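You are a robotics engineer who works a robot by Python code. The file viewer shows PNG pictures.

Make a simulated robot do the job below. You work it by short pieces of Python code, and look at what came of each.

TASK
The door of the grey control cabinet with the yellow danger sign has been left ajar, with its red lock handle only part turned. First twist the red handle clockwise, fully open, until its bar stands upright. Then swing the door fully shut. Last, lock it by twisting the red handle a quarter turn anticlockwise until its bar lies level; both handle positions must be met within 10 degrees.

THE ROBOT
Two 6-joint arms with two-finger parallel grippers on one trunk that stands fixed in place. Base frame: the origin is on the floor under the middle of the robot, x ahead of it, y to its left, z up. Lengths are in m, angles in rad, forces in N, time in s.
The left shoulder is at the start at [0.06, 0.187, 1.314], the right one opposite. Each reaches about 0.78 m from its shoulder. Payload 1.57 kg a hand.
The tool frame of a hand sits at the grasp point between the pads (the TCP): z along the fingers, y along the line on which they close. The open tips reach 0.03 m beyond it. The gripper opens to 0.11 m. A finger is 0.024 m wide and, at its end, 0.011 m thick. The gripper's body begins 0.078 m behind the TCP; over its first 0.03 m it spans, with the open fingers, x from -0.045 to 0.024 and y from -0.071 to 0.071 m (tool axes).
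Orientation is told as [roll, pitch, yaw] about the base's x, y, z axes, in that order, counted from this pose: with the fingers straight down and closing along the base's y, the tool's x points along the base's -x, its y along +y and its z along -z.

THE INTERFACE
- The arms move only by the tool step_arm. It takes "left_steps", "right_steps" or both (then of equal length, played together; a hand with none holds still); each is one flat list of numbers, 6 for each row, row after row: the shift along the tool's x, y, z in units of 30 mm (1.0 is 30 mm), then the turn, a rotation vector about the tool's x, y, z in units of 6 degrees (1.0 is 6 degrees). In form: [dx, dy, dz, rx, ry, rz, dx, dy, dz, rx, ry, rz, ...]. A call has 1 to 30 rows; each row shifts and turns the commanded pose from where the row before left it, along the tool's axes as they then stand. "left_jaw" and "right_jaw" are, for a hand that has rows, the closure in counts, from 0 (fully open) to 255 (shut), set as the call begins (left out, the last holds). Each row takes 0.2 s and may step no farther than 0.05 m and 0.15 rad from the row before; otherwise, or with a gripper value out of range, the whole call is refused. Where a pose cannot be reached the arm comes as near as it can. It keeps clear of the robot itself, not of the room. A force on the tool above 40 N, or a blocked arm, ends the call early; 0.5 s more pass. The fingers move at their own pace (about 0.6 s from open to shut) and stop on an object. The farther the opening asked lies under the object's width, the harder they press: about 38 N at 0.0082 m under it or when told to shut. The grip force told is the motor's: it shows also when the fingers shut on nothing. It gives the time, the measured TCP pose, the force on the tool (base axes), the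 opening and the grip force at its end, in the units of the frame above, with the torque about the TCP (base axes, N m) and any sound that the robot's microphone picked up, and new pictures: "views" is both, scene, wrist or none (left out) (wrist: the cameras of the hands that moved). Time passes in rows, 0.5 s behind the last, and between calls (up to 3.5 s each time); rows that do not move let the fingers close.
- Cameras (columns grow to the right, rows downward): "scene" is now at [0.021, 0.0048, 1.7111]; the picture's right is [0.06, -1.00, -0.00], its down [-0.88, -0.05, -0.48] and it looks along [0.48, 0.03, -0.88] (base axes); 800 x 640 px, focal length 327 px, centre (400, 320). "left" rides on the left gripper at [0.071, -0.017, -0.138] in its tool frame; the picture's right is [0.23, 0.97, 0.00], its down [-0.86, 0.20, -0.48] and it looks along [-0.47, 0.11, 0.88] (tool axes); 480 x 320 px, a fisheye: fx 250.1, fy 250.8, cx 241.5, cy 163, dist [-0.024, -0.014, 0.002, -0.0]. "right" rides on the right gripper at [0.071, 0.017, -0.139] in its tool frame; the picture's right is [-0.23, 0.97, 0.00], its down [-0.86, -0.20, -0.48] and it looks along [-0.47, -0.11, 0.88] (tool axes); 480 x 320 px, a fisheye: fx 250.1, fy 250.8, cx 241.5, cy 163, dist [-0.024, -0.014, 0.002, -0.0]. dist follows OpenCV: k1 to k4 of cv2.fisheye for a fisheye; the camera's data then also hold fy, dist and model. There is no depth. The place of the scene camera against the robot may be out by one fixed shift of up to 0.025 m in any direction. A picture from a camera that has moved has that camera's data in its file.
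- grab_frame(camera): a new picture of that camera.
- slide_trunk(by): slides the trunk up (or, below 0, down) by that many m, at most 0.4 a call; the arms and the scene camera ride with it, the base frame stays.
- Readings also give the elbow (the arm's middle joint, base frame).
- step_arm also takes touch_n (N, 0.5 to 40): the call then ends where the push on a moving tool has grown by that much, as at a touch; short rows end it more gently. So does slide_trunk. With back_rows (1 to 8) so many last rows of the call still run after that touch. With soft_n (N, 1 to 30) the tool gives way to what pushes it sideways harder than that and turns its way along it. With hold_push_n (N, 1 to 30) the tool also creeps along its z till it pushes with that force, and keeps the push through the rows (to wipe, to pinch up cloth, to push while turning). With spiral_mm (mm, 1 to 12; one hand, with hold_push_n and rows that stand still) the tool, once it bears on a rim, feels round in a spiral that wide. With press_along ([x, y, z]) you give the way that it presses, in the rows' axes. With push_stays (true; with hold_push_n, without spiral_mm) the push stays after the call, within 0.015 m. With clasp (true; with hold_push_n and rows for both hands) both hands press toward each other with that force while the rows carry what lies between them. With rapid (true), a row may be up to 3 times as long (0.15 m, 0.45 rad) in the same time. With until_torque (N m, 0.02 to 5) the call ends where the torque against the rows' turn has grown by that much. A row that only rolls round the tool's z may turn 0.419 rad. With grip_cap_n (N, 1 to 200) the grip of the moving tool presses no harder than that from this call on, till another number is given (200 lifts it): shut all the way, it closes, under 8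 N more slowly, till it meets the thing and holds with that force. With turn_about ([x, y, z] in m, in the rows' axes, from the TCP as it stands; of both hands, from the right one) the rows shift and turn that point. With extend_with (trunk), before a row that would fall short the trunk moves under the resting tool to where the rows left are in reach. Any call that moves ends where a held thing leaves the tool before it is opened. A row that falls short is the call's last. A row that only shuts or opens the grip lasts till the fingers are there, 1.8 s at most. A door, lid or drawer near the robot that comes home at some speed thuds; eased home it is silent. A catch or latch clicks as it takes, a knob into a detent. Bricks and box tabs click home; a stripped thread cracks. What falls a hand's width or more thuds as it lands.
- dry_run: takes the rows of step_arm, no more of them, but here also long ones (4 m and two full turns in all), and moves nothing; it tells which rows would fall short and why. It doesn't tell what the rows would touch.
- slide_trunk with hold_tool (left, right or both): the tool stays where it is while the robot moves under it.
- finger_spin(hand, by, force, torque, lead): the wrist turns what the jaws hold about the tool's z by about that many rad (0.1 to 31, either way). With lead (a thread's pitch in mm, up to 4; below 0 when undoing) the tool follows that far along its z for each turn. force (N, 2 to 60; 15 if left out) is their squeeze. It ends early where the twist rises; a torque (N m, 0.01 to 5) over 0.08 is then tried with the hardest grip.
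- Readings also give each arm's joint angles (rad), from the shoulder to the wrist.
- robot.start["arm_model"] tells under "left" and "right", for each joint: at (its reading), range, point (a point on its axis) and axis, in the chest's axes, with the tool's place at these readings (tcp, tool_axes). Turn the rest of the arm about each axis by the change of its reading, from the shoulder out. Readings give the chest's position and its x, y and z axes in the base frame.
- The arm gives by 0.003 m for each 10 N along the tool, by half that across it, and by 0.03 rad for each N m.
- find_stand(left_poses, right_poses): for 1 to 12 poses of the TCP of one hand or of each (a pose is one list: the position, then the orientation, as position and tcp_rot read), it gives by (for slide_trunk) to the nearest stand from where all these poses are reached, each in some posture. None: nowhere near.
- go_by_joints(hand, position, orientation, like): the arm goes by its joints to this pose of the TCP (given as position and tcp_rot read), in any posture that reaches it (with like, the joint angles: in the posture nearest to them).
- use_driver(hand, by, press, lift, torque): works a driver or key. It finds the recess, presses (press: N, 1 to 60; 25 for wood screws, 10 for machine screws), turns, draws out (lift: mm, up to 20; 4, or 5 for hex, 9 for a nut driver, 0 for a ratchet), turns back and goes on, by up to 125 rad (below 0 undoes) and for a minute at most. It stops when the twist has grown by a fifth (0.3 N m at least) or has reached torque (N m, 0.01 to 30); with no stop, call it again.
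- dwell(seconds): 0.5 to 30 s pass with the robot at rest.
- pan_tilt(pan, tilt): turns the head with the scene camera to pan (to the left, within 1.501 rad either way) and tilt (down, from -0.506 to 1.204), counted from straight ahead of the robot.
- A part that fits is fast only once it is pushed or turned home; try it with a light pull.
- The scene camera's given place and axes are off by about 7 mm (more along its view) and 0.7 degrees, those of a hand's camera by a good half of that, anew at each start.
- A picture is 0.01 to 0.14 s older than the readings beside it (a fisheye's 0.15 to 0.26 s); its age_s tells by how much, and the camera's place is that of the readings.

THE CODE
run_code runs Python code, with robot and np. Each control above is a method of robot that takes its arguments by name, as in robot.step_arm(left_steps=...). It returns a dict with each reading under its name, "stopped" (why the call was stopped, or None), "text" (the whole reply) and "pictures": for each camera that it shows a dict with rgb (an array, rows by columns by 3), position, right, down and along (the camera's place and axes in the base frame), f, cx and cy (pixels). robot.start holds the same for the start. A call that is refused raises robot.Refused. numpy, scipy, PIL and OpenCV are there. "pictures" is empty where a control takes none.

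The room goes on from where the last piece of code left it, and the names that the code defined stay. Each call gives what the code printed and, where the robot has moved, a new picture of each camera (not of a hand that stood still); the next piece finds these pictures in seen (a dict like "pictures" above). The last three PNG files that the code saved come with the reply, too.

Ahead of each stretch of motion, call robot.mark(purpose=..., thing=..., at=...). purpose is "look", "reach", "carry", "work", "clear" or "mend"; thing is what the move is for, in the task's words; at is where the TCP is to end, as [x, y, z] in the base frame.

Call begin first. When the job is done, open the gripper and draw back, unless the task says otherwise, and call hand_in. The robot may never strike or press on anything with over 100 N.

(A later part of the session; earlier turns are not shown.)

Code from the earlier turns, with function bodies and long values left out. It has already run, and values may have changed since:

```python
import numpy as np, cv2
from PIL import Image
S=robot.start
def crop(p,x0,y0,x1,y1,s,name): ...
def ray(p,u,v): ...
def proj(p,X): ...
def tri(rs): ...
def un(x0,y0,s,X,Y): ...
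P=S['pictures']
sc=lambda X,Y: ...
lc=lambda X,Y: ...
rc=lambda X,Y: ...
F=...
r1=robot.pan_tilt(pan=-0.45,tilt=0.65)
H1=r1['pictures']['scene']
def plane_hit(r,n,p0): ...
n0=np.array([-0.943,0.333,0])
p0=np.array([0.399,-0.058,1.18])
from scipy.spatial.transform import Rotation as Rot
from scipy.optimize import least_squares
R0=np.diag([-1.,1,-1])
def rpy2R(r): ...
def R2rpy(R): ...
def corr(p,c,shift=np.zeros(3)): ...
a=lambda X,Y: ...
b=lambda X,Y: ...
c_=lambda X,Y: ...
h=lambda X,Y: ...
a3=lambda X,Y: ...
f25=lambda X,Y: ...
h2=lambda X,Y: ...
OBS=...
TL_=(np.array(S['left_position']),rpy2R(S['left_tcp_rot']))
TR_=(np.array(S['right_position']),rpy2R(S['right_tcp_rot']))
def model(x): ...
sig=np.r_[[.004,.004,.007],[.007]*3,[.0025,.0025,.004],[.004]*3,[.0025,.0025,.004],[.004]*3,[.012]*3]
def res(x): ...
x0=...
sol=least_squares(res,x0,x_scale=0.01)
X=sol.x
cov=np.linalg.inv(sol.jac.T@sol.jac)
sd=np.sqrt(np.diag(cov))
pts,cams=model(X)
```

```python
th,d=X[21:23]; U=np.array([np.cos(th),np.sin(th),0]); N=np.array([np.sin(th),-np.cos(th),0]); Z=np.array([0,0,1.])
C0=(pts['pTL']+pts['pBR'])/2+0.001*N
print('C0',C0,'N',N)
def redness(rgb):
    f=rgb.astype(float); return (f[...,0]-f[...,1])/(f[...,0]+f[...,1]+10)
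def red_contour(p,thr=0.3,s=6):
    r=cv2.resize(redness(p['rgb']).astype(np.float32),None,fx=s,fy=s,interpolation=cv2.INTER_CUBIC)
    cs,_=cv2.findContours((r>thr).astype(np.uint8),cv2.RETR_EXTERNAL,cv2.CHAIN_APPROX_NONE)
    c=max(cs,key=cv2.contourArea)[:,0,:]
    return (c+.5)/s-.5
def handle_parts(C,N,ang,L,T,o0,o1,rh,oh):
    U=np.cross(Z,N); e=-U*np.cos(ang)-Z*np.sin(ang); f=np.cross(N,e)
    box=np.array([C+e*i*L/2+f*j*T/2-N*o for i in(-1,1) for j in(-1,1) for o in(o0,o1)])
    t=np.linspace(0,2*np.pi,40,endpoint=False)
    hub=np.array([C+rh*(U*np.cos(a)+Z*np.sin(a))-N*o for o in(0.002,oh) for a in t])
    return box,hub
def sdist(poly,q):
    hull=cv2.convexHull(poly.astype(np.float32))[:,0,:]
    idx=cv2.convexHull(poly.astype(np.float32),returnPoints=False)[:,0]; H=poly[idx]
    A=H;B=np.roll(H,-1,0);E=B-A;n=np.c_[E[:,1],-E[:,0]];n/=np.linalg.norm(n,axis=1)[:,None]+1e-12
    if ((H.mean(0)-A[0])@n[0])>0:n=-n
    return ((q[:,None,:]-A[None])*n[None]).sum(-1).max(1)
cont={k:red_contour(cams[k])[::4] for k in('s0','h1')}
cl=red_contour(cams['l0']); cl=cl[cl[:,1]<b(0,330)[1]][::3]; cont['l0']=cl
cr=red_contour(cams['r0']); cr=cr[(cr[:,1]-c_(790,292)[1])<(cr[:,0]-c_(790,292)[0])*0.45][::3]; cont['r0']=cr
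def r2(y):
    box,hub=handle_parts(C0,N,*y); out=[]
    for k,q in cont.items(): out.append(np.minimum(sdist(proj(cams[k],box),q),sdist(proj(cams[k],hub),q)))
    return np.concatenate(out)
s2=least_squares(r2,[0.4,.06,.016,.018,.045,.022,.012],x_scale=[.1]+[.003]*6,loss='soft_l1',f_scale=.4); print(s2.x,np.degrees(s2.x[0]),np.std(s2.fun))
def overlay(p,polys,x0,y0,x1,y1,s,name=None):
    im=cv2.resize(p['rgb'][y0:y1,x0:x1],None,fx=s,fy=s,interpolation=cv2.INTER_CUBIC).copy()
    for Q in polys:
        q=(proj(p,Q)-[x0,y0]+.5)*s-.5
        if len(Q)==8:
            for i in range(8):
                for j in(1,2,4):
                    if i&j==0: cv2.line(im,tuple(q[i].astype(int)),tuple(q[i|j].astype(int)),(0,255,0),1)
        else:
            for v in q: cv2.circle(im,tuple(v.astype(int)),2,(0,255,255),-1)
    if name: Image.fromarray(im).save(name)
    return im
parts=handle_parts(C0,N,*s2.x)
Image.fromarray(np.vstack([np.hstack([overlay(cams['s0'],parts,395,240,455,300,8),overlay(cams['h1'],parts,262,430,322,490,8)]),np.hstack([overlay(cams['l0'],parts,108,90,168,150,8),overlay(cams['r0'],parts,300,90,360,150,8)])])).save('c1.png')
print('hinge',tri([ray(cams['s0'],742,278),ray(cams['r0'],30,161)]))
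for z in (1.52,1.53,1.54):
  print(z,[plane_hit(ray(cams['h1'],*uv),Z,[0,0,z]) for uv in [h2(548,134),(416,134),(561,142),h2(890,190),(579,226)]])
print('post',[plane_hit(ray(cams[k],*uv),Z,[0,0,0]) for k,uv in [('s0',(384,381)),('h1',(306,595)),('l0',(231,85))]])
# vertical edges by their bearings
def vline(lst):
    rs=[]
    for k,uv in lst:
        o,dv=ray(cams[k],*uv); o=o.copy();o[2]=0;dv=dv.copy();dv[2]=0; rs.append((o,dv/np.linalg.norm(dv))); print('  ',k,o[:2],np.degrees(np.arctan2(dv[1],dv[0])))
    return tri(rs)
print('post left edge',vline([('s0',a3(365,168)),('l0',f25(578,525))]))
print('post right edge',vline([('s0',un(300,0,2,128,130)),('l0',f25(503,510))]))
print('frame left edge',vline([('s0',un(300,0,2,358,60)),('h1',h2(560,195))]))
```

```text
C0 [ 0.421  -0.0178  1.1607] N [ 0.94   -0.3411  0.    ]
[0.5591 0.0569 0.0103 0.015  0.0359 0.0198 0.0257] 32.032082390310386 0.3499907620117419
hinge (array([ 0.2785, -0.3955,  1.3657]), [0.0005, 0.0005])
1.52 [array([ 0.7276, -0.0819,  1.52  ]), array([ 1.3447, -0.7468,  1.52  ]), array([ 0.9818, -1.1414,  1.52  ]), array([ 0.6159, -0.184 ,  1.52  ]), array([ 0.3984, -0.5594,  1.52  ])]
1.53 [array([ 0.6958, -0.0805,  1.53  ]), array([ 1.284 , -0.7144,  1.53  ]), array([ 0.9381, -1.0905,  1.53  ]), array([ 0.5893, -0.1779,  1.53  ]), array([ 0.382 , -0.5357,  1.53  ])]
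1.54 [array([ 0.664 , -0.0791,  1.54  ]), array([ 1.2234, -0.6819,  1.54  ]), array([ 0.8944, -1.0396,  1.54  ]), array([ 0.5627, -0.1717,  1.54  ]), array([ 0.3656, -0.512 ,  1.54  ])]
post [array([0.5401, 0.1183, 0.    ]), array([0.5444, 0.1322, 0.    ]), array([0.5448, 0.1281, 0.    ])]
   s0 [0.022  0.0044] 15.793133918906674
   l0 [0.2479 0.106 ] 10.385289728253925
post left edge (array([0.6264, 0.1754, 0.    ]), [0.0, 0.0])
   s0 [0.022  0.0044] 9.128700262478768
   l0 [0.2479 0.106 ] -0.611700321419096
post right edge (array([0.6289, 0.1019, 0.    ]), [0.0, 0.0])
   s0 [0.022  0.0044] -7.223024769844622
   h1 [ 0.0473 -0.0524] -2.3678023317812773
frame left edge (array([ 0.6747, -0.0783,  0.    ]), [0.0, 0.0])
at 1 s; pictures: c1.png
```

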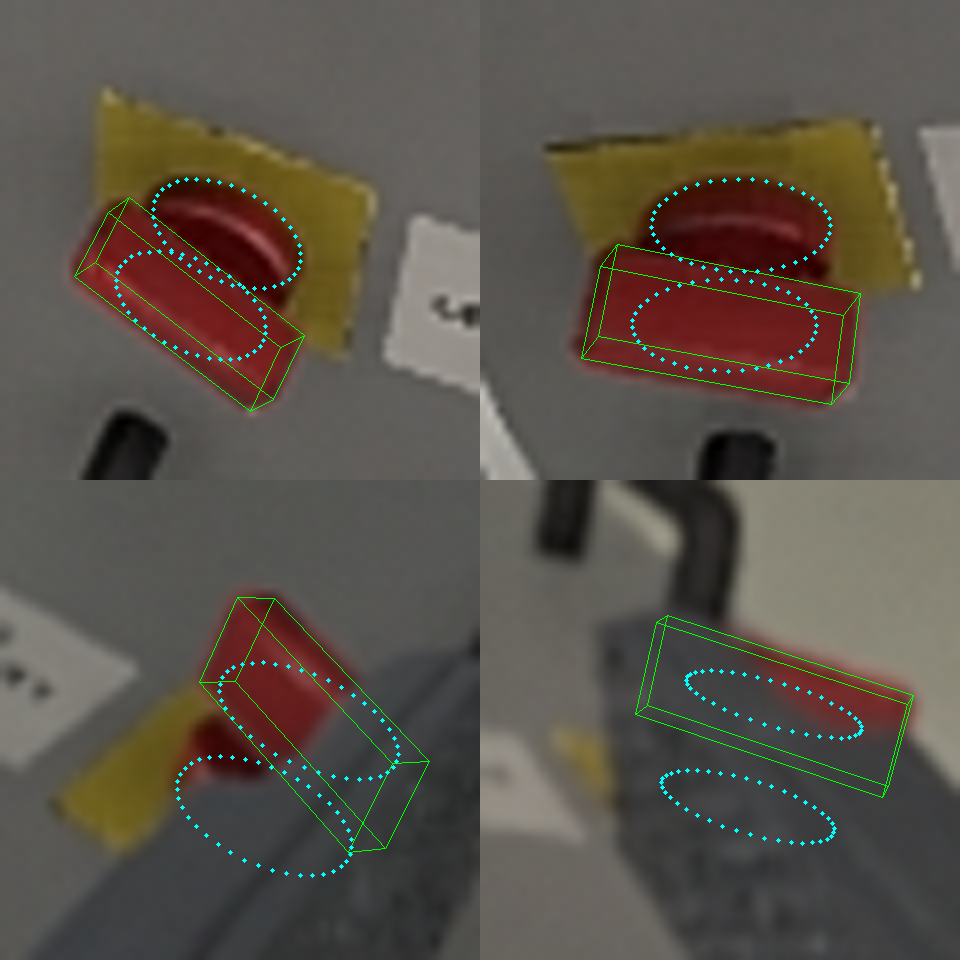

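```python
AM=S['arm_model']
def fk(hand,q,cz=1.3138,full=False):
    m=AM[hand]; R=np.eye(3); t=np.zeros(3); ps=[]
    for i in range(7):
        p=np.array(m['point'][i]); ax=np.array(m['axis'][i]); ps.append(R@p+t)
        Ri=Rot.from_rotvec(ax*(q[i]-m['at'][i])).as_matrix()
        t=t+R@(p-Ri@p); R=R@Ri
    off=np.array([0.0005,-0.0003,cz])
    Pp=R@np.array(m['tcp'])+t+off; Rt=R@np.array(m['tool_axes']).T
    return (Pp,Rt,np.array(ps)+off) if full else (Pp,Rt)
IDX=[0,1,3,4,5,6]
def ik(hand,p,R,cz,q0):
    rg=np.array(AM[hand]['range'])[IDX]
    def f(v):
        q=np.zeros(7);q[IDX]=v;a,B=fk(hand,q,cz)
        return np.r_[a-p,0.2*Rot.from_matrix(B@R.T).as_rotvec()]
    s=least_squares(f,np.clip(np.array(q0)[IDX],rg[:,0]+1e-4,rg[:,1]-1e-4),bounds=(rg[:,0],rg[:,1]))
    q=np.zeros(7);q[IDX]=s.x
    return q,np.linalg.norm(s.fun)
HG=np.array([0.2785,-0.3955,0])
def Rz(a): return Rot.from_rotvec([0,0,a]).as_matrix()
def hpose(C,N,ang,off,sw=0,flip=1):
    Q=Rz(-sw); C=HG+Q@(C-HG); N=Q@N; U=np.cross(Z,N)
    e=flip*(-U*np.cos(ang)-Z*np.sin(ang))
    return C-N*off,np.array([e,np.cross(N,e),N]).T
rad=np.radians
def keyposes(flip): return [hpose(C0,N,rad(32),.10,0,flip),hpose(C0,N,rad(32),.048,0,flip),hpose(C0,N,rad(90),.048,0,flip),hpose(C0,N,rad(90),.048,rad(13),flip),hpose(C0,N,rad(90),.048,rad(27),flip),hpose(C0,N,0,.048,rad(27),flip),hpose(C0,N,0,.13,rad(27),flip)]
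for hand in('left','right'):
    kp=keyposes(1)
    print(hand,robot.find_stand(**{hand+'_poses':[list(p)+list(R2rpy(R)) for p,R in kp]})['text'])
    for cz in (1.31,1.2,1.1,1.0,.9,.8,.75,.7,.68,.66):
        for q0 in ([-.5,0,0,1,0,0.5,0],[.8,.5,0,1.8,1.5,1.5,0],[-.8,.5,0,1.8,-1.5,1.5,0],[-.8,.5,0,1.8,1.5,1.5,0]):
            q=q0;es=[];qs=[]
            for p,R in kp:
                q,e=ik(hand,p,R,cz,q);es.append(e);qs.append(q)
            if max(es[1:])<0.003:
                print(hand,cz,np.round(es,3));print(np.round(np.array(qs)[:,IDX],2));break
```

```text
solution.py:74: UserWarning: Gimbal lock detected. Setting third angle to zero since it is not possible to uniquely determine all angles.
left by: None
right by: None
right 1.2 [0. 0. 0. 0. 0. 0. 0.]
[[-1.44  0.69  2.26 -1.36  1.61  1.93]
 [-1.26  0.68  2.28 -1.54  1.58  1.95]
 [-1.26  0.68  2.28 -1.54  1.58  2.96]
 [-0.97  0.77  1.99 -1.6   1.56  2.76]
 [-0.72  0.92  1.6  -1.6   1.55  2.52]
 [-0.72  0.93  1.6  -1.6   1.55  0.95]
 [-0.91  0.94  1.57 -1.44  1.66  0.94]]
right 1.1 [0. 0. 0. 0. 0. 0. 0.]
[[-1.44  0.35  2.24 -1.39  1.68  1.59]
 [-1.26  0.33  2.27 -1.54  1.59  1.59]
 [-1.26  0.33  2.27 -1.54  1.59  2.6 ]
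 [-0.97  0.49  1.97 -1.59  1.55  2.47]
 [-0.72  0.7   1.58 -1.59  1.54  2.28]
 [-0.72  0.7   1.58 -1.59  1.54  0.71]
 [-0.91  0.71  1.55 -1.47  1.69  0.7 ]]
right 1.0 [0. 0. 0. 0. 0. 0. 0.]
[[-1.44  0.11  2.08 -1.44  1.74  1.19]
 [-1.26  0.09  2.11 -1.55  1.6   1.19]
 [-1.26  0.09  2.11 -1.55  1.6   2.2 ]
 [-0.97  0.3   1.82 -1.59  1.55  2.12]
 [-0.72  0.55  1.42 -1.58  1.54  1.97]
 [-0.72  0.55  1.42 -1.58  1.54  0.4 ]
 [-0.91  0.56  1.39 -1.51  1.72  0.39]]
right 0.9 [0. 0. 0. 0. 0. 0. 0.]
[[-1.44  0.01  1.79 -1.52  1.78  0.79]
 [-1.26 -0.01  1.81 -1.56  1.6   0.79]
 [-1.26 -0.01  1.81 -1.56  1.6   1.8 ]
 [-0.97  0.22  1.53 -1.58  1.54  1.75]
 [-0.72  0.51  1.08 -1.57  1.53  1.59]
 [-0.72  0.51  1.08 -1.57  1.53  0.02]
 [-0.91  0.54  1.04 -1.57  1.73  0.01]]
at 1 s; pictures: scene
```

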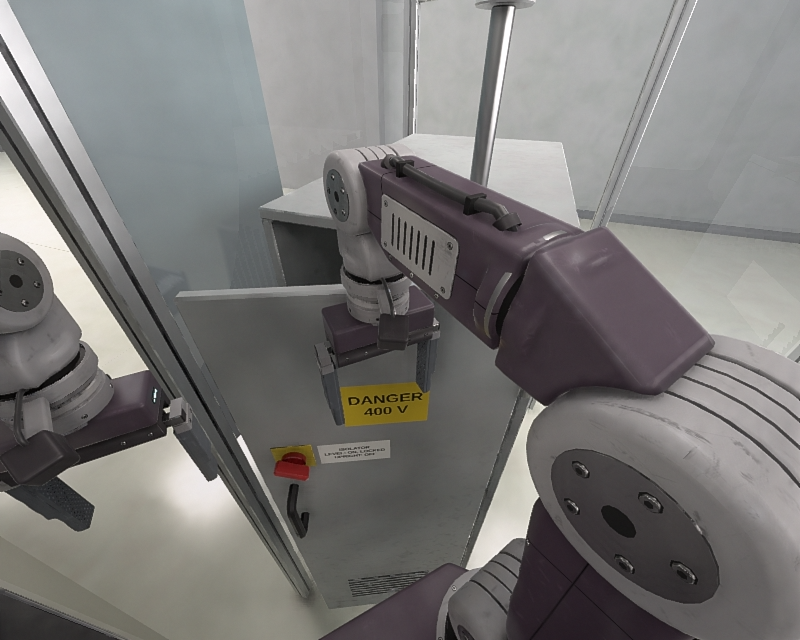

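```python
import warnings; warnings.filterwarnings('ignore')
def fs(hand,kp): return robot.find_stand(**{hand+'_poses':[[float(v) for v in list(p)+list(R2rpy(R))] for p,R in kp]})
for hand in('left','right'):
  for flip in (1,-1):
    kp=keyposes(flip)
    print(hand,flip,[fs(hand,[k])['text'] for k in kp],fs(hand,kp[1:6])['text'])
kp=keyposes(1)
for cz in (1.1,1.0,.9,.8,.75,.72,.7,.68,.66):
    out=[]
    for p,R in kp:
        best=min((ik('left',p,R,cz,q0) for q0 in ([-.5,0,0,1,0,0.5,0],[-.8,0,0,1.8,1.5,.7,0],[-.8,0,0,1.8,-1.5,.7,0],[-.8,0,0,2.4,.5,-.7,0])),key=lambda t:t[1])
        out.append(best[1])
    print(cz,np.round(out,3))
```

```text
left 1 ['by: None', 'by: -0.6', 'by: -0.6', 'by: -0.3', 'by: -0.1', 'by: 0.0', 'by: 0.0'] by: None
left -1 ['by: 0.1', 'by: -0.6', 'by: -0.6', 'by: -0.3', 'by: 0.0', 'by: 0.0', 'by: 0.0'] by: None
right 1 ['by: -0.3', 'by: -0.1', 'by: -0.1', 'by: 0.0', 'by: 0.1', 'by: 0.1', 'by: -0.1'] by: None
right -1 ['by: -0.3', 'by: -0.1', 'by: -0.1', 'by: 0.0', 'by: 0.1', 'by: 0.1', 'by: -0.1'] by: None
1.1 [0.073 0.052 0.051 0.016 0.    0.    0.   ]
1.0 [0.062 0.02  0.02  0.    0.    0.    0.   ]
0.9 [0.068 0.046 0.046 0.    0.    0.    0.   ]
0.8 [0.056 0.034 0.034 0.    0.    0.    0.   ]
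0.75 [0.037 0.016 0.016 0.    0.    0.    0.   ]
0.72 [0.023 0.003 0.003 0.    0.008 0.008 0.   ]
0.7 [0.013 0.    0.    0.    0.019 0.019 0.   ]
0.68 [0.002 0.    0.    0.    0.03  0.03  0.005]
0.66 [0.    0.    0.    0.003 0.042 0.042 0.017]
at 1 s; pictures: scene
```

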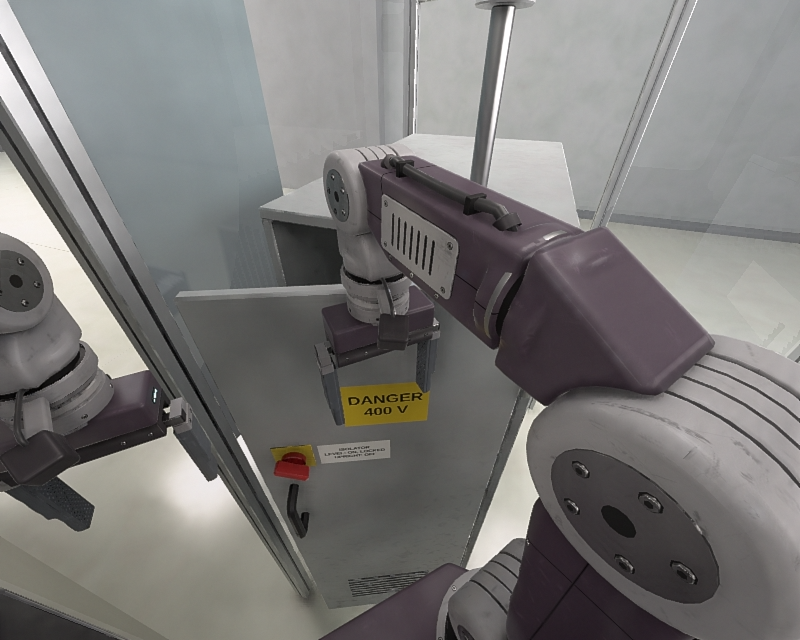

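```python
def rows(start,poses):
    p,R=start; out=[]
    for q,Q in poses:
        out+=list(R.T@(q-p)/0.03)+list(Rot.from_matrix(R.T@Q).as_rotvec()/rad(6)); p,R=q,Q
    return [float(v) for v in out]
def lerp(A,B,n,ease=False):
    w=Rot.from_matrix(A[1].T@B[1]).as_rotvec(); ts=np.arange(1,n+1)/n
    if ease: ts=0.5*ts+0.5*(3*ts**2-2*ts**3)
    return [(A[0]+(B[0]-A[0])*t,A[1]@Rot.from_rotvec(w*t).as_matrix()) for t in ts]
def pose(r,hand): return np.array(r[hand+'_position']),rpy2R(r[hand+'_tcp_rot'])
up=lambda A,dz:(A[0]+Z*dz,A[1])
L0,Rr0=pose(r1,'left'),pose(r1,'right'); qL0=np.array(r1['left_joint angles']); qR0=np.array(r1['right_joint angles'])
for cz in (0.68,0.66,0.64):
    dz=1.3138-cz
    pre=up(hpose(C0,N,rad(32),.085),dz); q,e=ik('left',*pre,1.3138,[-.8,-.2,0,.9,.5,1,0])
    path=[fk('left',qL0+(q-qL0)*t) for t in np.arange(1,11)/10]+[up(k,dz) for k in keyposes(1)[1:4]]
    dr=robot.dry_run(left_steps=rows(L0,path)); print(cz,q,e,dr['text'])
for cz in (1.2,1.15,1.1):
  for lz in (0.0,0.13):
    dz=1.3138-cz
    pre=up(hpose(C0,N,rad(32),.085,0,-1),dz); q,e=ik('right',*pre,1.3138,[-1.3,.6,0,2.2,-1.5,1.6,-1.2])
    path=[fk('right',qR0+(q-qR0)*t) for t in np.arange(1,11)/10]+[up(k,dz) for k in keyposes(-1)[1:]]
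    lp=lerp(L0,up(L0,lz),5); lp+=[lp[-1]]*(len(path)-5)
    dr=robot.dry_run(right_steps=rows(Rr0,path),left_steps=rows(L0,lp)); print('R',cz,lz,q,e,dr['text'])
```

```text
0.68 [-1.0565 -0.2989  0.      1.1091 -0.8931  0.9884  1.6119] 2.869430163884202e-10 every row is in reach
0.66 [-1.0565 -0.2171  0.      0.9143 -0.8407  1.0616  1.5112] 1.3508031461643328e-09 left hand would fall short: row 13 (row 13: the arm is stretched; short by 0.012 m and 0.035 rad; the last pose is in reach with the trunk moved by 0.05 m; with extend_with the robot looks for a place from which the rows are in reach)
0.64 [-1.0565 -0.0947  0.      0.6349 -0.7847  1.1697  1.3842] 8.120672195248928e-10 left hand would fall short: row 13 (row 13: the arm is stretched; short by 0.066 m and 0.157 rad; the last pose is in reach with the trunk moved by 0.1 m; with extend_with the robot looks for a place from which the rows are in reach)
R 1.2 0.0 [-1.3865  0.6818  0.      2.2689 -1.4098  1.6017 -1.2008] 2.419320394931517e-10 right hand would fall short: row 5, 6, 7, 8, 9, 10, 11, 12, 13, 14, 15, 16 (row 5: the arm would meet the other arm; short by 0.011 m and 0.279 rad; another posture of the arm reaches the last pose; with extend_with the robot looks for a place from which the rows are in reach)
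R 1.2 0.13 [-1.3865  0.6818  0.      2.2689 -1.4098  1.6017 -1.2008] 2.419320394931517e-10 left hand would fall short: row 5, 6, 7, 8, 9, 10, 11, 12, 13, 14, 15, 16 (row 5: joint 5 at its end (1 is at the shoulder); short by 0.02 m and 0.0 rad; the last pose is in reach with the trunk moved by 0.05 m; with extend_with the robot looks for a place from which the rows are in reach)
right hand would fall short: row 5, 6, 7, 8, 9, 10, 11, 12, 13, 14, 15, 16 (row 5: the arm would meet the other arm; short by 0.011 m and 0.297 rad; another posture of the arm reaches the last pose; with extend_with the robot looks for a place from which the rows are in reach)
R 1.15 0.0 [-1.3865  0.5038  0.      2.2802 -1.4171  1.6278 -1.3657] 1.8123205154861147e-10 right hand would fall short: row 5, 6, 7, 8, 9, 10, 11, 12, 13, 14, 15, 16 (row 5: the arm would meet the other arm; short by 0.005 m and 0.122 rad; another posture of the arm reaches the last pose; with extend_with the robot looks for a place from which the rows are in reach)
R 1.15 0.13 [-1.3865  0.5038  0.      2.2802 -1.4171  1.6278 -1.3657] 1.8123205154861147e-10 left hand would fall short: row 5, 6, 7, 8, 9, 10, 11, 12, 13, 14, 15, 16 (row 5: joint 5 at its end (1 is at the shoulder); short by 0.02 m and 0.0 rad; the last pose is in reach with the trunk moved by 0.05 m; with extend_with the robot looks for a place from which the rows are in reach)
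right hand would fall short: row 5, 6, 7, 8, 9, 10, 11, 12, 13, 14, 15 (row 5: the arm would meet the other arm; short by 0.008 m and 0.227 rad; another posture of the arm reaches the last pose; with extend_with the robot looks for a place from which the rows are in reach)
R 1.1 0.0 [-1.3864  0.3427  0.      2.2533 -1.4303  1.6554 -1.5521] 3.944645314859312e-09 right hand would fall short: row 13, 14, 15, 16 (row 13: the arm would meet the other arm; short by 0.022 m and 0.052 rad; the last pose is in reach with the trunk moved by 0.05 m; with extend_with the robot looks for a place from which the rows are in reach)
R 1.1 0.13 [-1.3864  0.3427  0.      2.2533 -1.4303  1.6554 -1.5521] 3.944645314859312e-09 left hand would fall short: row 5, 6, 7, 8, 9, 10, 11, 12, 13, 14, 15, 16 (row 5: joint 5 at its end (1 is at the shoulder); short by 0.02 m and 0.0 rad; the last pose is in reach with the trunk moved by 0.05 m; with extend_with the robot looks for a place from which the rows are in reach)
right hand would fall short: row 14, 15, 16 (row 14: the arm would meet the other arm; short by 0.039 m and 0.105 rad; the last pose is in reach with the trunk moved by 0.05 m; with extend_with the robot looks for a place from which the rows are in reach)
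at 1 s; pictures: scene
```

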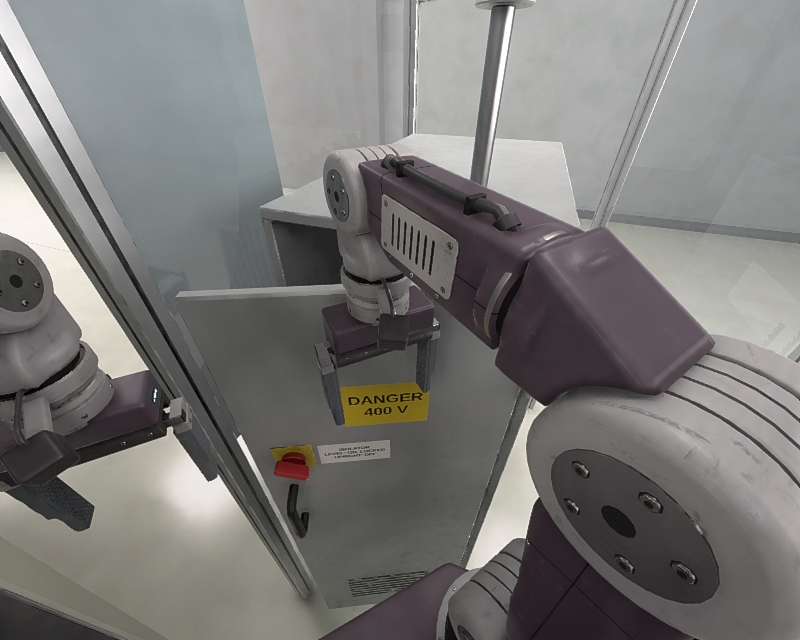

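```python
def brief(r,hand='left'):
    print('t',r['clock'],'stop',r['stopped'],'p',r[hand+'_position'],'F',r[hand+'_force'],'M',r[hand+'_moment'],'gap',r[hand+'_finger_gap'],'grip',r[hand+'_grip_force'],'q',r[hand+'_joint angles'],'chest',r['chest position'])
    for l in r['text'].split('\n'):
        if l.split(':')[0] not in S: print('   |',l)
Rt=(Rr0[0]+np.array([-0.042,0,0]),Rr0[1])
st=rows(Rr0,lerp(Rr0,Rt,3)); dr=robot.dry_run(right_steps=st); print(dr['text'])
assert 'every row' in dr['text']
robot.mark(purpose="clear",thing="cabinet door",at=[float(v) for v in Rt[0]])
r=robot.step_arm(right_steps=st); brief(r,'right')
robot.mark(purpose="reach",thing="red lock handle",at=[float(v) for v in L0[0]-Z*0.636])
r=robot.slide_trunk(by=-0.4); brief(r); brief(r,'right')
if r['stopped'] is None:
    H2=robot.grab_frame(camera='scene')['pictures']['scene']
    r=robot.slide_trunk(by=-0.236); brief(r); brief(r,'right')
    crop(H2,0,0,800,640,1.5,'c1.png')
```

```text
every row is in reach
t 2.5 stop None p [0.2661, -0.1512, 1.4092] F [0.3, -0.4, -0.5] M [0.01, 0.02, 0.01] gap 0.1103 grip 0.1 q [-0.176, -0.251, 0.0, 1.74, 0.0, 1.651, 0.175] chest [0.0002, -0.0004, 1.3138]
   | right joints allow a turn about the tool's z of: [2.793, -3.142]
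t 7.7 stop None p [0.3206, 0.1233, 0.9812] F [-0.1, -0.2, -0.8] M [-0.01, 0.02, -0.03] gap 0.1097 grip 0.0 q [-0.239, -0.063, 0.0, 1.67, 0.0, 1.532, 0.241] chest [0.0004, -0.0, 0.913]
t 7.7 stop None p [0.2676, -0.1509, 1.0096] F [0.3, -0.3, 0.1] M [0.0, 0.0, 0.03] gap 0.1103 grip 0.0 q [-0.175, -0.248, 0.0, 1.735, 0.0, 1.655, 0.175] chest [0.0004, -0.0, 0.913]
t 11.1 stop None p [0.3203, 0.1249, 0.7465] F [0.1, 1.1, 0.5] M [-0.01, 0.03, 0.02] gap 0.1097 grip 0.1 q [-0.239, -0.063, 0.0, 1.67, 0.0, 1.534, 0.239] chest [0.0003, 0.0003, 0.678]
t 11.1 stop None p [0.2671, -0.1518, 0.7732] F [-0.7, 0.5, -0.3] M [0.03, 0.0, -0.02] gap 0.1103 grip 0.1 q [-0.171, -0.248, 0.0, 1.737, 0.0, 1.655, 0.171] chest [0.0003, 0.0003, 0.678]
at 11 s; pictures: scene, right, left, c1.png
```

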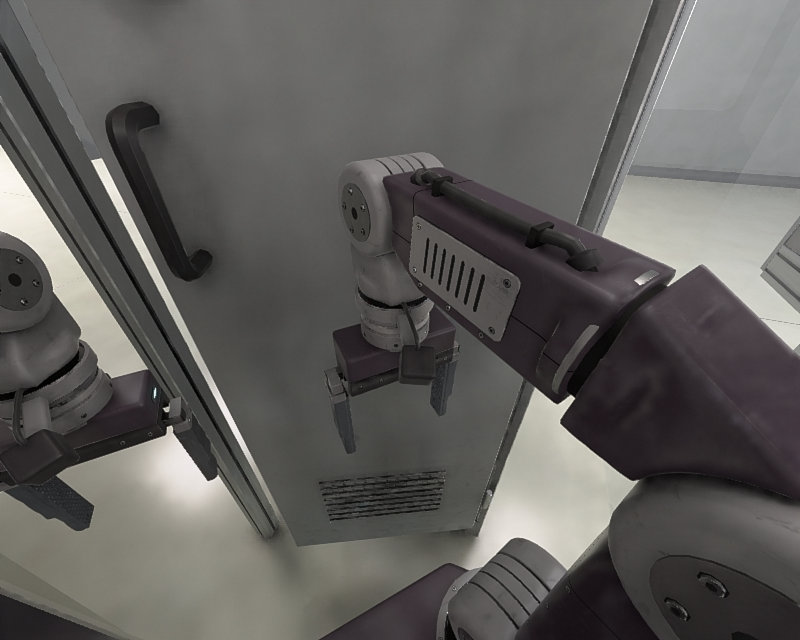

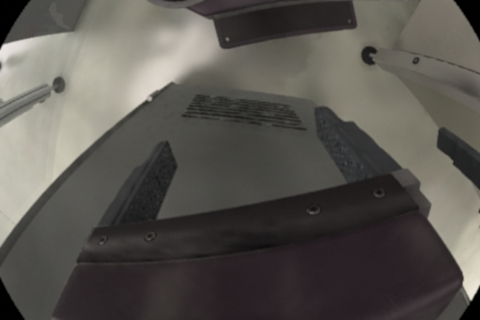

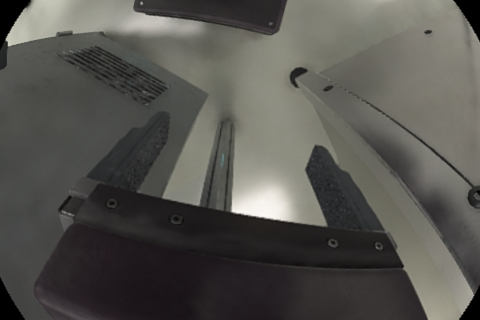

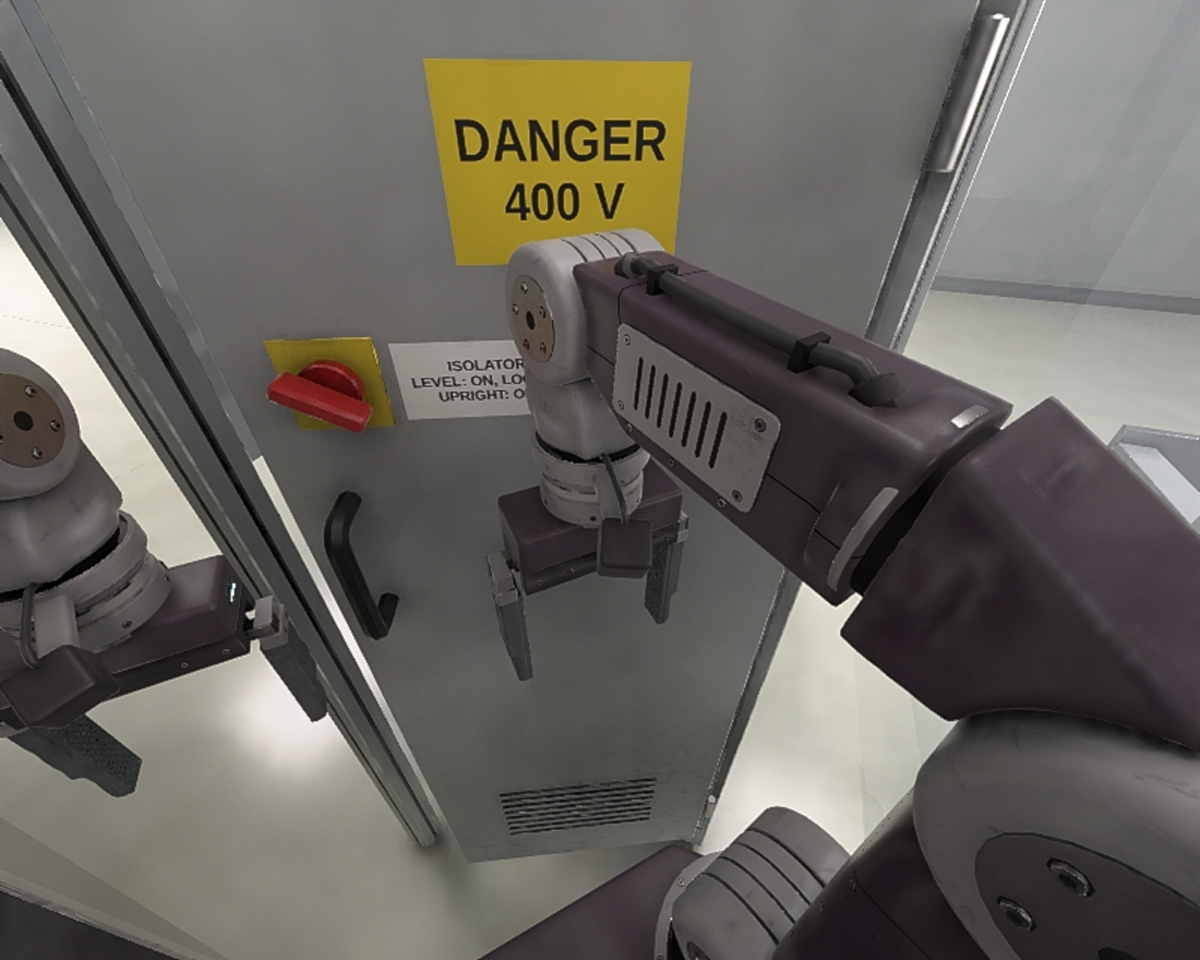

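```python
P3=dict(seen)
robot.mark(purpose="look",thing="red lock handle",at=list(r['left_position']))
r=robot.pan_tilt(pan=-0.3,tilt=0.15); H4=r['pictures']['scene']
print({a:b for a,b in H4.items() if a!='rgb'})
cS=lambda p:corr(p,X[0:6],X[18:21])
print(proj(cS(H4),C0),proj(cS(H2),C0))
overlay(cS(H2),[np.array([pts[k] for k in('pTL','pTR','pBR','pBL','TL','BL','sBL')])],165,160,325,300,7,'c1.png')
crop(H2,270,0,700,130,3,'c2.png')
```

```text
{'position': array([ 0.0599, -0.0374,  1.1777]), 'right': array([-0.2973, -0.9548, -0.0001]), 'down': array([-0.1429,  0.0446, -0.9887]), 'along': array([ 0.944 , -0.2939, -0.1497]), 'f': 326.9, 'cx': 400.0, 'cy': 320.0, 'age_s': 0.079}
[273.1533 267.1831] [223.6958 263.4083]
at 12 s; pictures: scene, c1.png, c2.png
```

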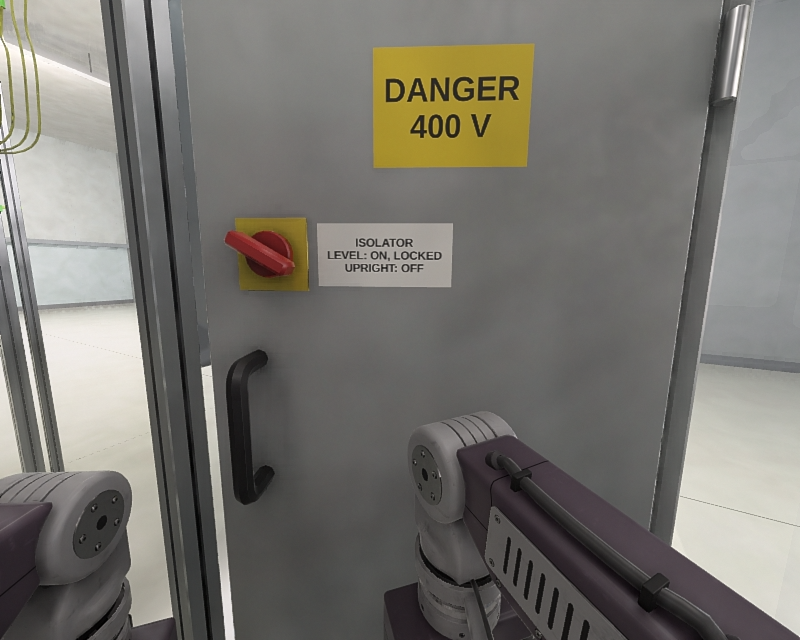

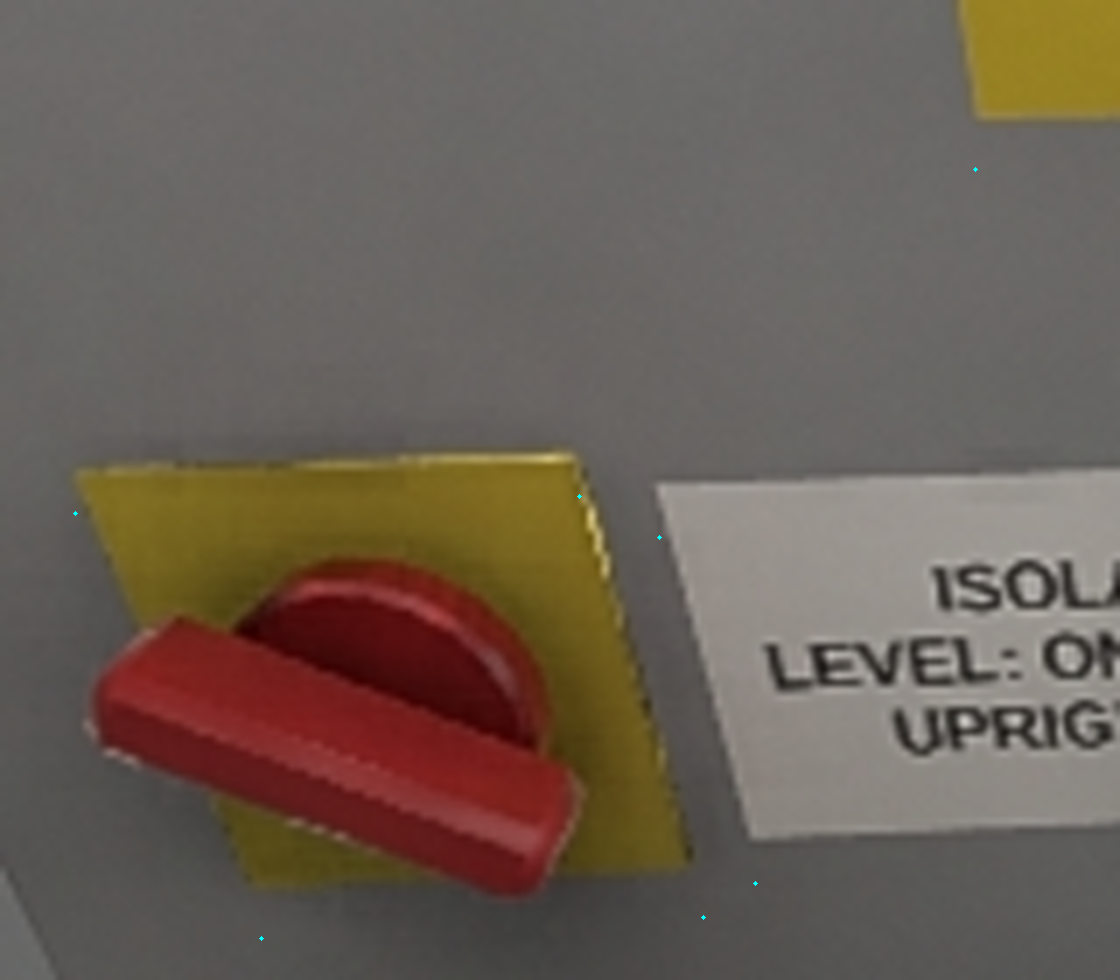

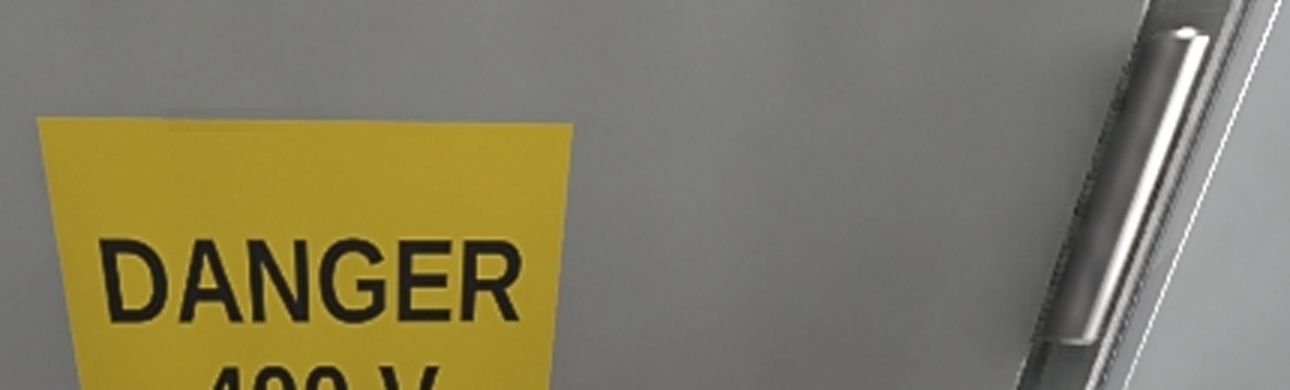

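```python
crop(H4,210,200,470,305,5,'c1.png')
crop(H4,360,0,780,180,3,'c2.png')
Image.fromarray(np.vstack([cv2.resize(P3['left']['rgb'][0:130,30:330],None,fx=4,fy=4,interpolation=cv2.INTER_CUBIC),cv2.resize(P3['right']['rgb'][0:140,100:400],None,fx=4,fy=4,interpolation=cv2.INTER_CUBIC),cv2.resize(P3['scene']['rgb'][455:560,230:530],None,fx=4,fy=4,interpolation=cv2.INTER_CUBIC)])).save('c3.png')
```

```text
at 12 s; pictures: c1.png, c2.png, c3.png
```

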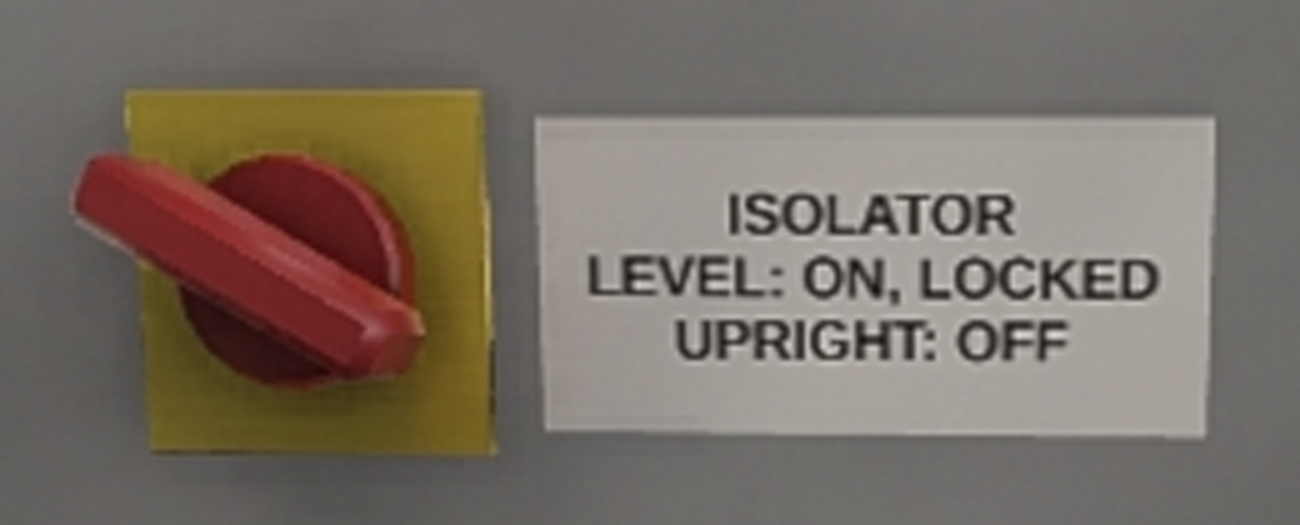

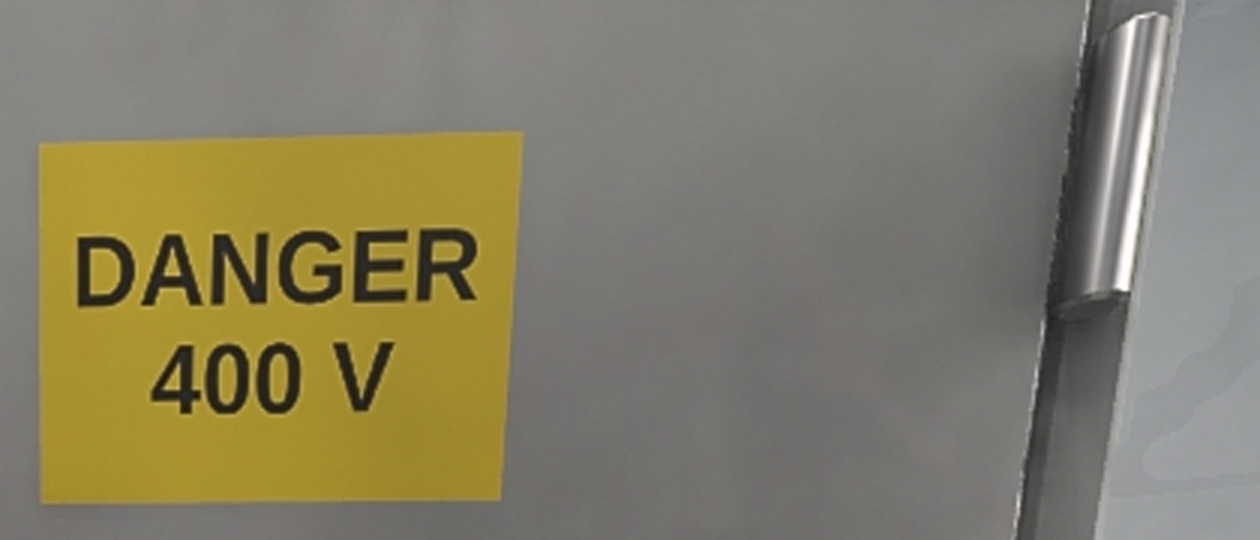

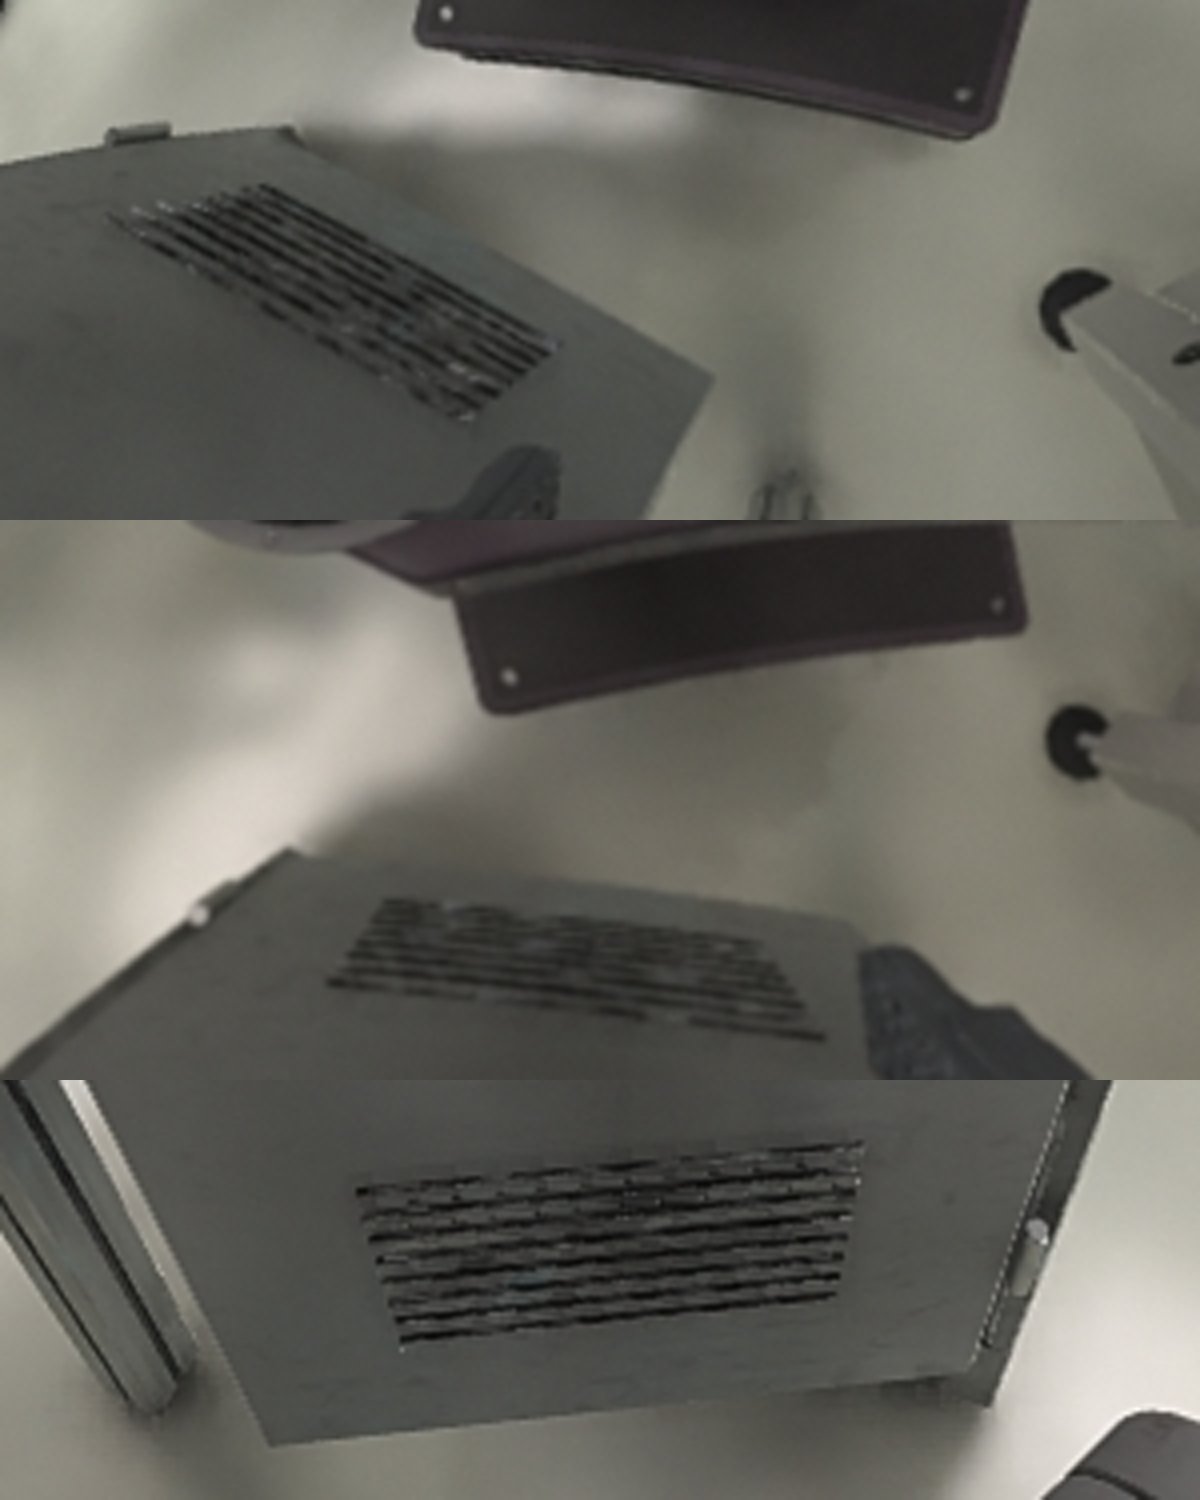

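```python
g1=lambda X_,Y:un(210,200,5,X_,Y); g2=lambda X_,Y:un(360,0,3,X_,Y); k1=lambda X_,Y:un(165,160,7,X_,Y); k2=lambda X_,Y:un(270,0,3,X_,Y)
l3=lambda X_,Y:un(30,0,4,X_,Y); r3=lambda X_,Y:un(100,0,4,X_,Y-520); s3=lambda X_,Y:un(230,455,4,X_,Y-1080)
OB=list(OBS)+[('h4','pTL',g1(125,90)),('h4','pTR',g1(483,90)),('h4','pBR',g1(497,456)),('h4','pBL',g1(151,454)),('h4','TL',g1(535,116)),('h4','TR',g1(1216,116)),('h4','BR',g1(1205,438)),('h4','BL',g1(546,431)),
('h4','sTL',g2(39,143)),('h4','sTR',g2(524,131)),('h4','sBR',g2(501,500)),('h4','sBL',g2(41,504)),
('h2','pTL',k1(75,469)),('h2','pTR',k1(578,453)),('h2','pBR',k1(692,868)),('h2','pBL',k1(251,888)),('h2','TL',k1(657,484)),('h2','BL',k1(752,839)),('h2','sBL',k1(977,120)),('h2','sTL',k2(37,117)),('h2','sTR',k2(573,124)),
('h2','hT',k2(1177,40)),('h4','hT',g2(1132,30)),('s0','hT',(742,278)),('r0','hT',(30,161)),('h4','hB',g2(1092,302)),('h2','hB',k2(1066,338)),
('s3','h2T',s3(1037,1231)),('r3','h2T',r3(199,915)),('l3','h2T',l3(111,138)),
('l3','b0',l3(446,13)),('l3','b1',l3(963,95)),('r3','b0',r3(509,677)),('r3','b1',r3(997,605)),('l3','dBL',l3(715,376)),('s3','dBL',s3(271,1446))]
RAW={'s0':P['scene'],'h1':H1,'h2':H2,'s3':P3['scene'],'h4':H4,'l0':P['left'],'l3':P3['left'],'r0':P['right'],'r3':P3['right']}
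def model2(x):
    pts,_=model(x)
    pts['sTR']=pts['sTL']+pts['sBR']-pts['sBL']
    pts['hT']=np.array([x[45],x[46],x[47]]);pts['hB']=np.array([x[45],x[46],x[48]]);pts['h2T']=np.array([x[45],x[46],x[49]])
    cams={k:(corr(p,x[6:12]) if k[0]=='l' else corr(p,x[12:18]) if k[0]=='r' else corr(p,x[0:6],x[18:21])) for k,p in RAW.items()}
    return pts,cams
def res2(x):
    pts,cams=model2(x)
    r=[(proj(cams[c],pts[k])-np.array(uv))/(1.2 if k[0] in 'dh' else .5) for c,k,uv in OB]
    return np.r_[np.concatenate(r),x[:21]/sig]
sol=least_squares(res2,np.r_[X[:45],.28,-.395,1.37,1.3,.25],x_scale=0.01,loss='soft_l1'); X=sol.x
sd=np.sqrt(np.diag(np.linalg.inv(sol.jac.T@sol.jac)))
print('cost',sol.cost,len(sol.fun)); print(np.c_[X[:21].reshape(-1,3),sd[:21].reshape(-1,3)]); print(np.c_[X[21:],sd[21:]].T)
pts,cams=model2(X)
for (c,k,uv),e in zip(OB,sol.fun[:2*len(OB)].reshape(-1,2)):
    if np.abs(e).max()>1.5: print(c,k,e)
th,d=X[21:23]; U=np.array([np.cos(th),np.sin(th),0]); N=np.array([np.sin(th),-np.cos(th),0])
C0=(pts['pTL']+pts['pBR'])/2+0.001*N; HG=np.array([X[45],X[46],0]); print('C0',C0,'N',N,'hinge',HG,(HG-C0)@N,(HG-C0)@U)
cont={k:red_contour(cams[k],0.27)[::6] for k in('s0','h1','h2','h4')}
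def r2(y):
    box,hub=handle_parts(C0+U*y[7]+Z*y[8],N,*y[:7]); out=[]
    for k,q in cont.items(): out.append(np.minimum(sdist(proj(cams[k],box),q),sdist(proj(cams[k],hub),q)))
    return np.concatenate(out)
s2=least_squares(r2,[0.55,.06,.012,.012,.037,.021,.008,0,0],x_scale=[.1]+[.003]*8,loss='soft_l1',f_scale=.4); print(s2.x,np.degrees(s2.x[0]),np.std(s2.fun))
parts=handle_parts(C0+U*s2.x[7]+Z*s2.x[8],N,*s2.x[:7])
Image.fromarray(np.vstack([np.hstack([overlay(cams['s0'],parts,395,240,455,300,10),overlay(cams['h1'],parts,262,430,322,490,10)]),np.hstack([overlay(cams['h2'],parts,170,210,270,310,6),overlay(cams['h4'],parts,215,205,315,305,6)])])).save('c1.png')
print('cab corner',plane_hit(ray(cams['s3'],*s3(992,1406)),Z,pts['dBL']))
for z in (1.52,1.53,1.54,1.55):
  Q=[plane_hit(ray(cams['h1'],*uv),Z,[0,0,z]) for uv in [h2(548,134),(416,134),(561,142),h2(890,190),(579,226)]]
  print(z,Q[0],[np.degrees(np.arctan2(*(Q[i]-Q[j])[1::-1])).round(1) for i,j in((1,0),(1,2),(0,3),(2,4))])
```

```text
cost 25.90701911143711 207
[[-0.0028  0.0087  0.0053  0.0012  0.0009  0.0008]
 [-0.0065 -0.0013 -0.0071  0.0011  0.0012  0.001 ]
 [-0.001  -0.0019 -0.001   0.0006  0.0024  0.0028]
 [-0.0036  0.0067  0.0001  0.0017  0.0015  0.0016]
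 [-0.0008  0.0018 -0.0002  0.0006  0.0024  0.0028]
 [-0.0028  0.0017  0.0023  0.0017  0.0013  0.0018]
 [ 0.0047 -0.0041 -0.0121  0.0025  0.0013  0.0029]]
[[ 1.2222  0.3987  0.0822 -0.0477  1.1985  1.1383  0.0271 -0.1127  1.3479
   1.2483  0.1618  0.0917  1.2037  1.1335  0.1977  1.5169  0.1147  0.0227
  -0.0862  0.0458  0.0251  0.1903  0.1702  0.2432  0.2788 -0.3924  1.3669
   1.2991  0.3183]
 [ 0.0024  0.0024  0.0014  0.0013  0.0028  0.0028  0.0013  0.0013  0.0028
   0.0028  0.0015  0.0014  0.0028  0.0028  0.0018  0.0032  0.0074  0.0025
   0.0028  0.0002  0.0001  0.0028  0.0014  0.006   0.0026  0.0011  0.0029
   0.0029  0.005 ]]
l0 pTR [-0.0071 -1.6276]
C0 [ 0.418  -0.017   1.1686] N [ 0.9399 -0.3415  0.    ] hinge [ 0.2788 -0.3924  0.    ] -0.0026198234799829274 -0.40036334988238187
[0.5346 0.057  0.0106 0.0146 0.0358 0.0209 0.0129 0.0003 0.0001] 30.6275840451498 0.4237835012167074
cab corner [ 0.2609 -0.3854  0.1147]
1.52 [ 0.73   -0.0785  1.52  ] [np.float64(-46.2), np.float64(47.0), np.float64(42.3), np.float64(-44.9)]
1.53 [ 0.6976 -0.0772  1.53  ] [np.float64(-46.2), np.float64(47.0), np.float64(42.3), np.float64(-44.9)]
1.54 [ 0.6651 -0.0759  1.54  ] [np.float64(-46.2), np.float64(47.0), np.float64(42.3), np.float64(-44.9)]
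1.55 [ 0.6327 -0.0745  1.55  ] [np.float64(-46.2), np.float64(47.0), np.float64(42.3), np.float64(-44.9)]
at 12 s; pictures: c1.png
```

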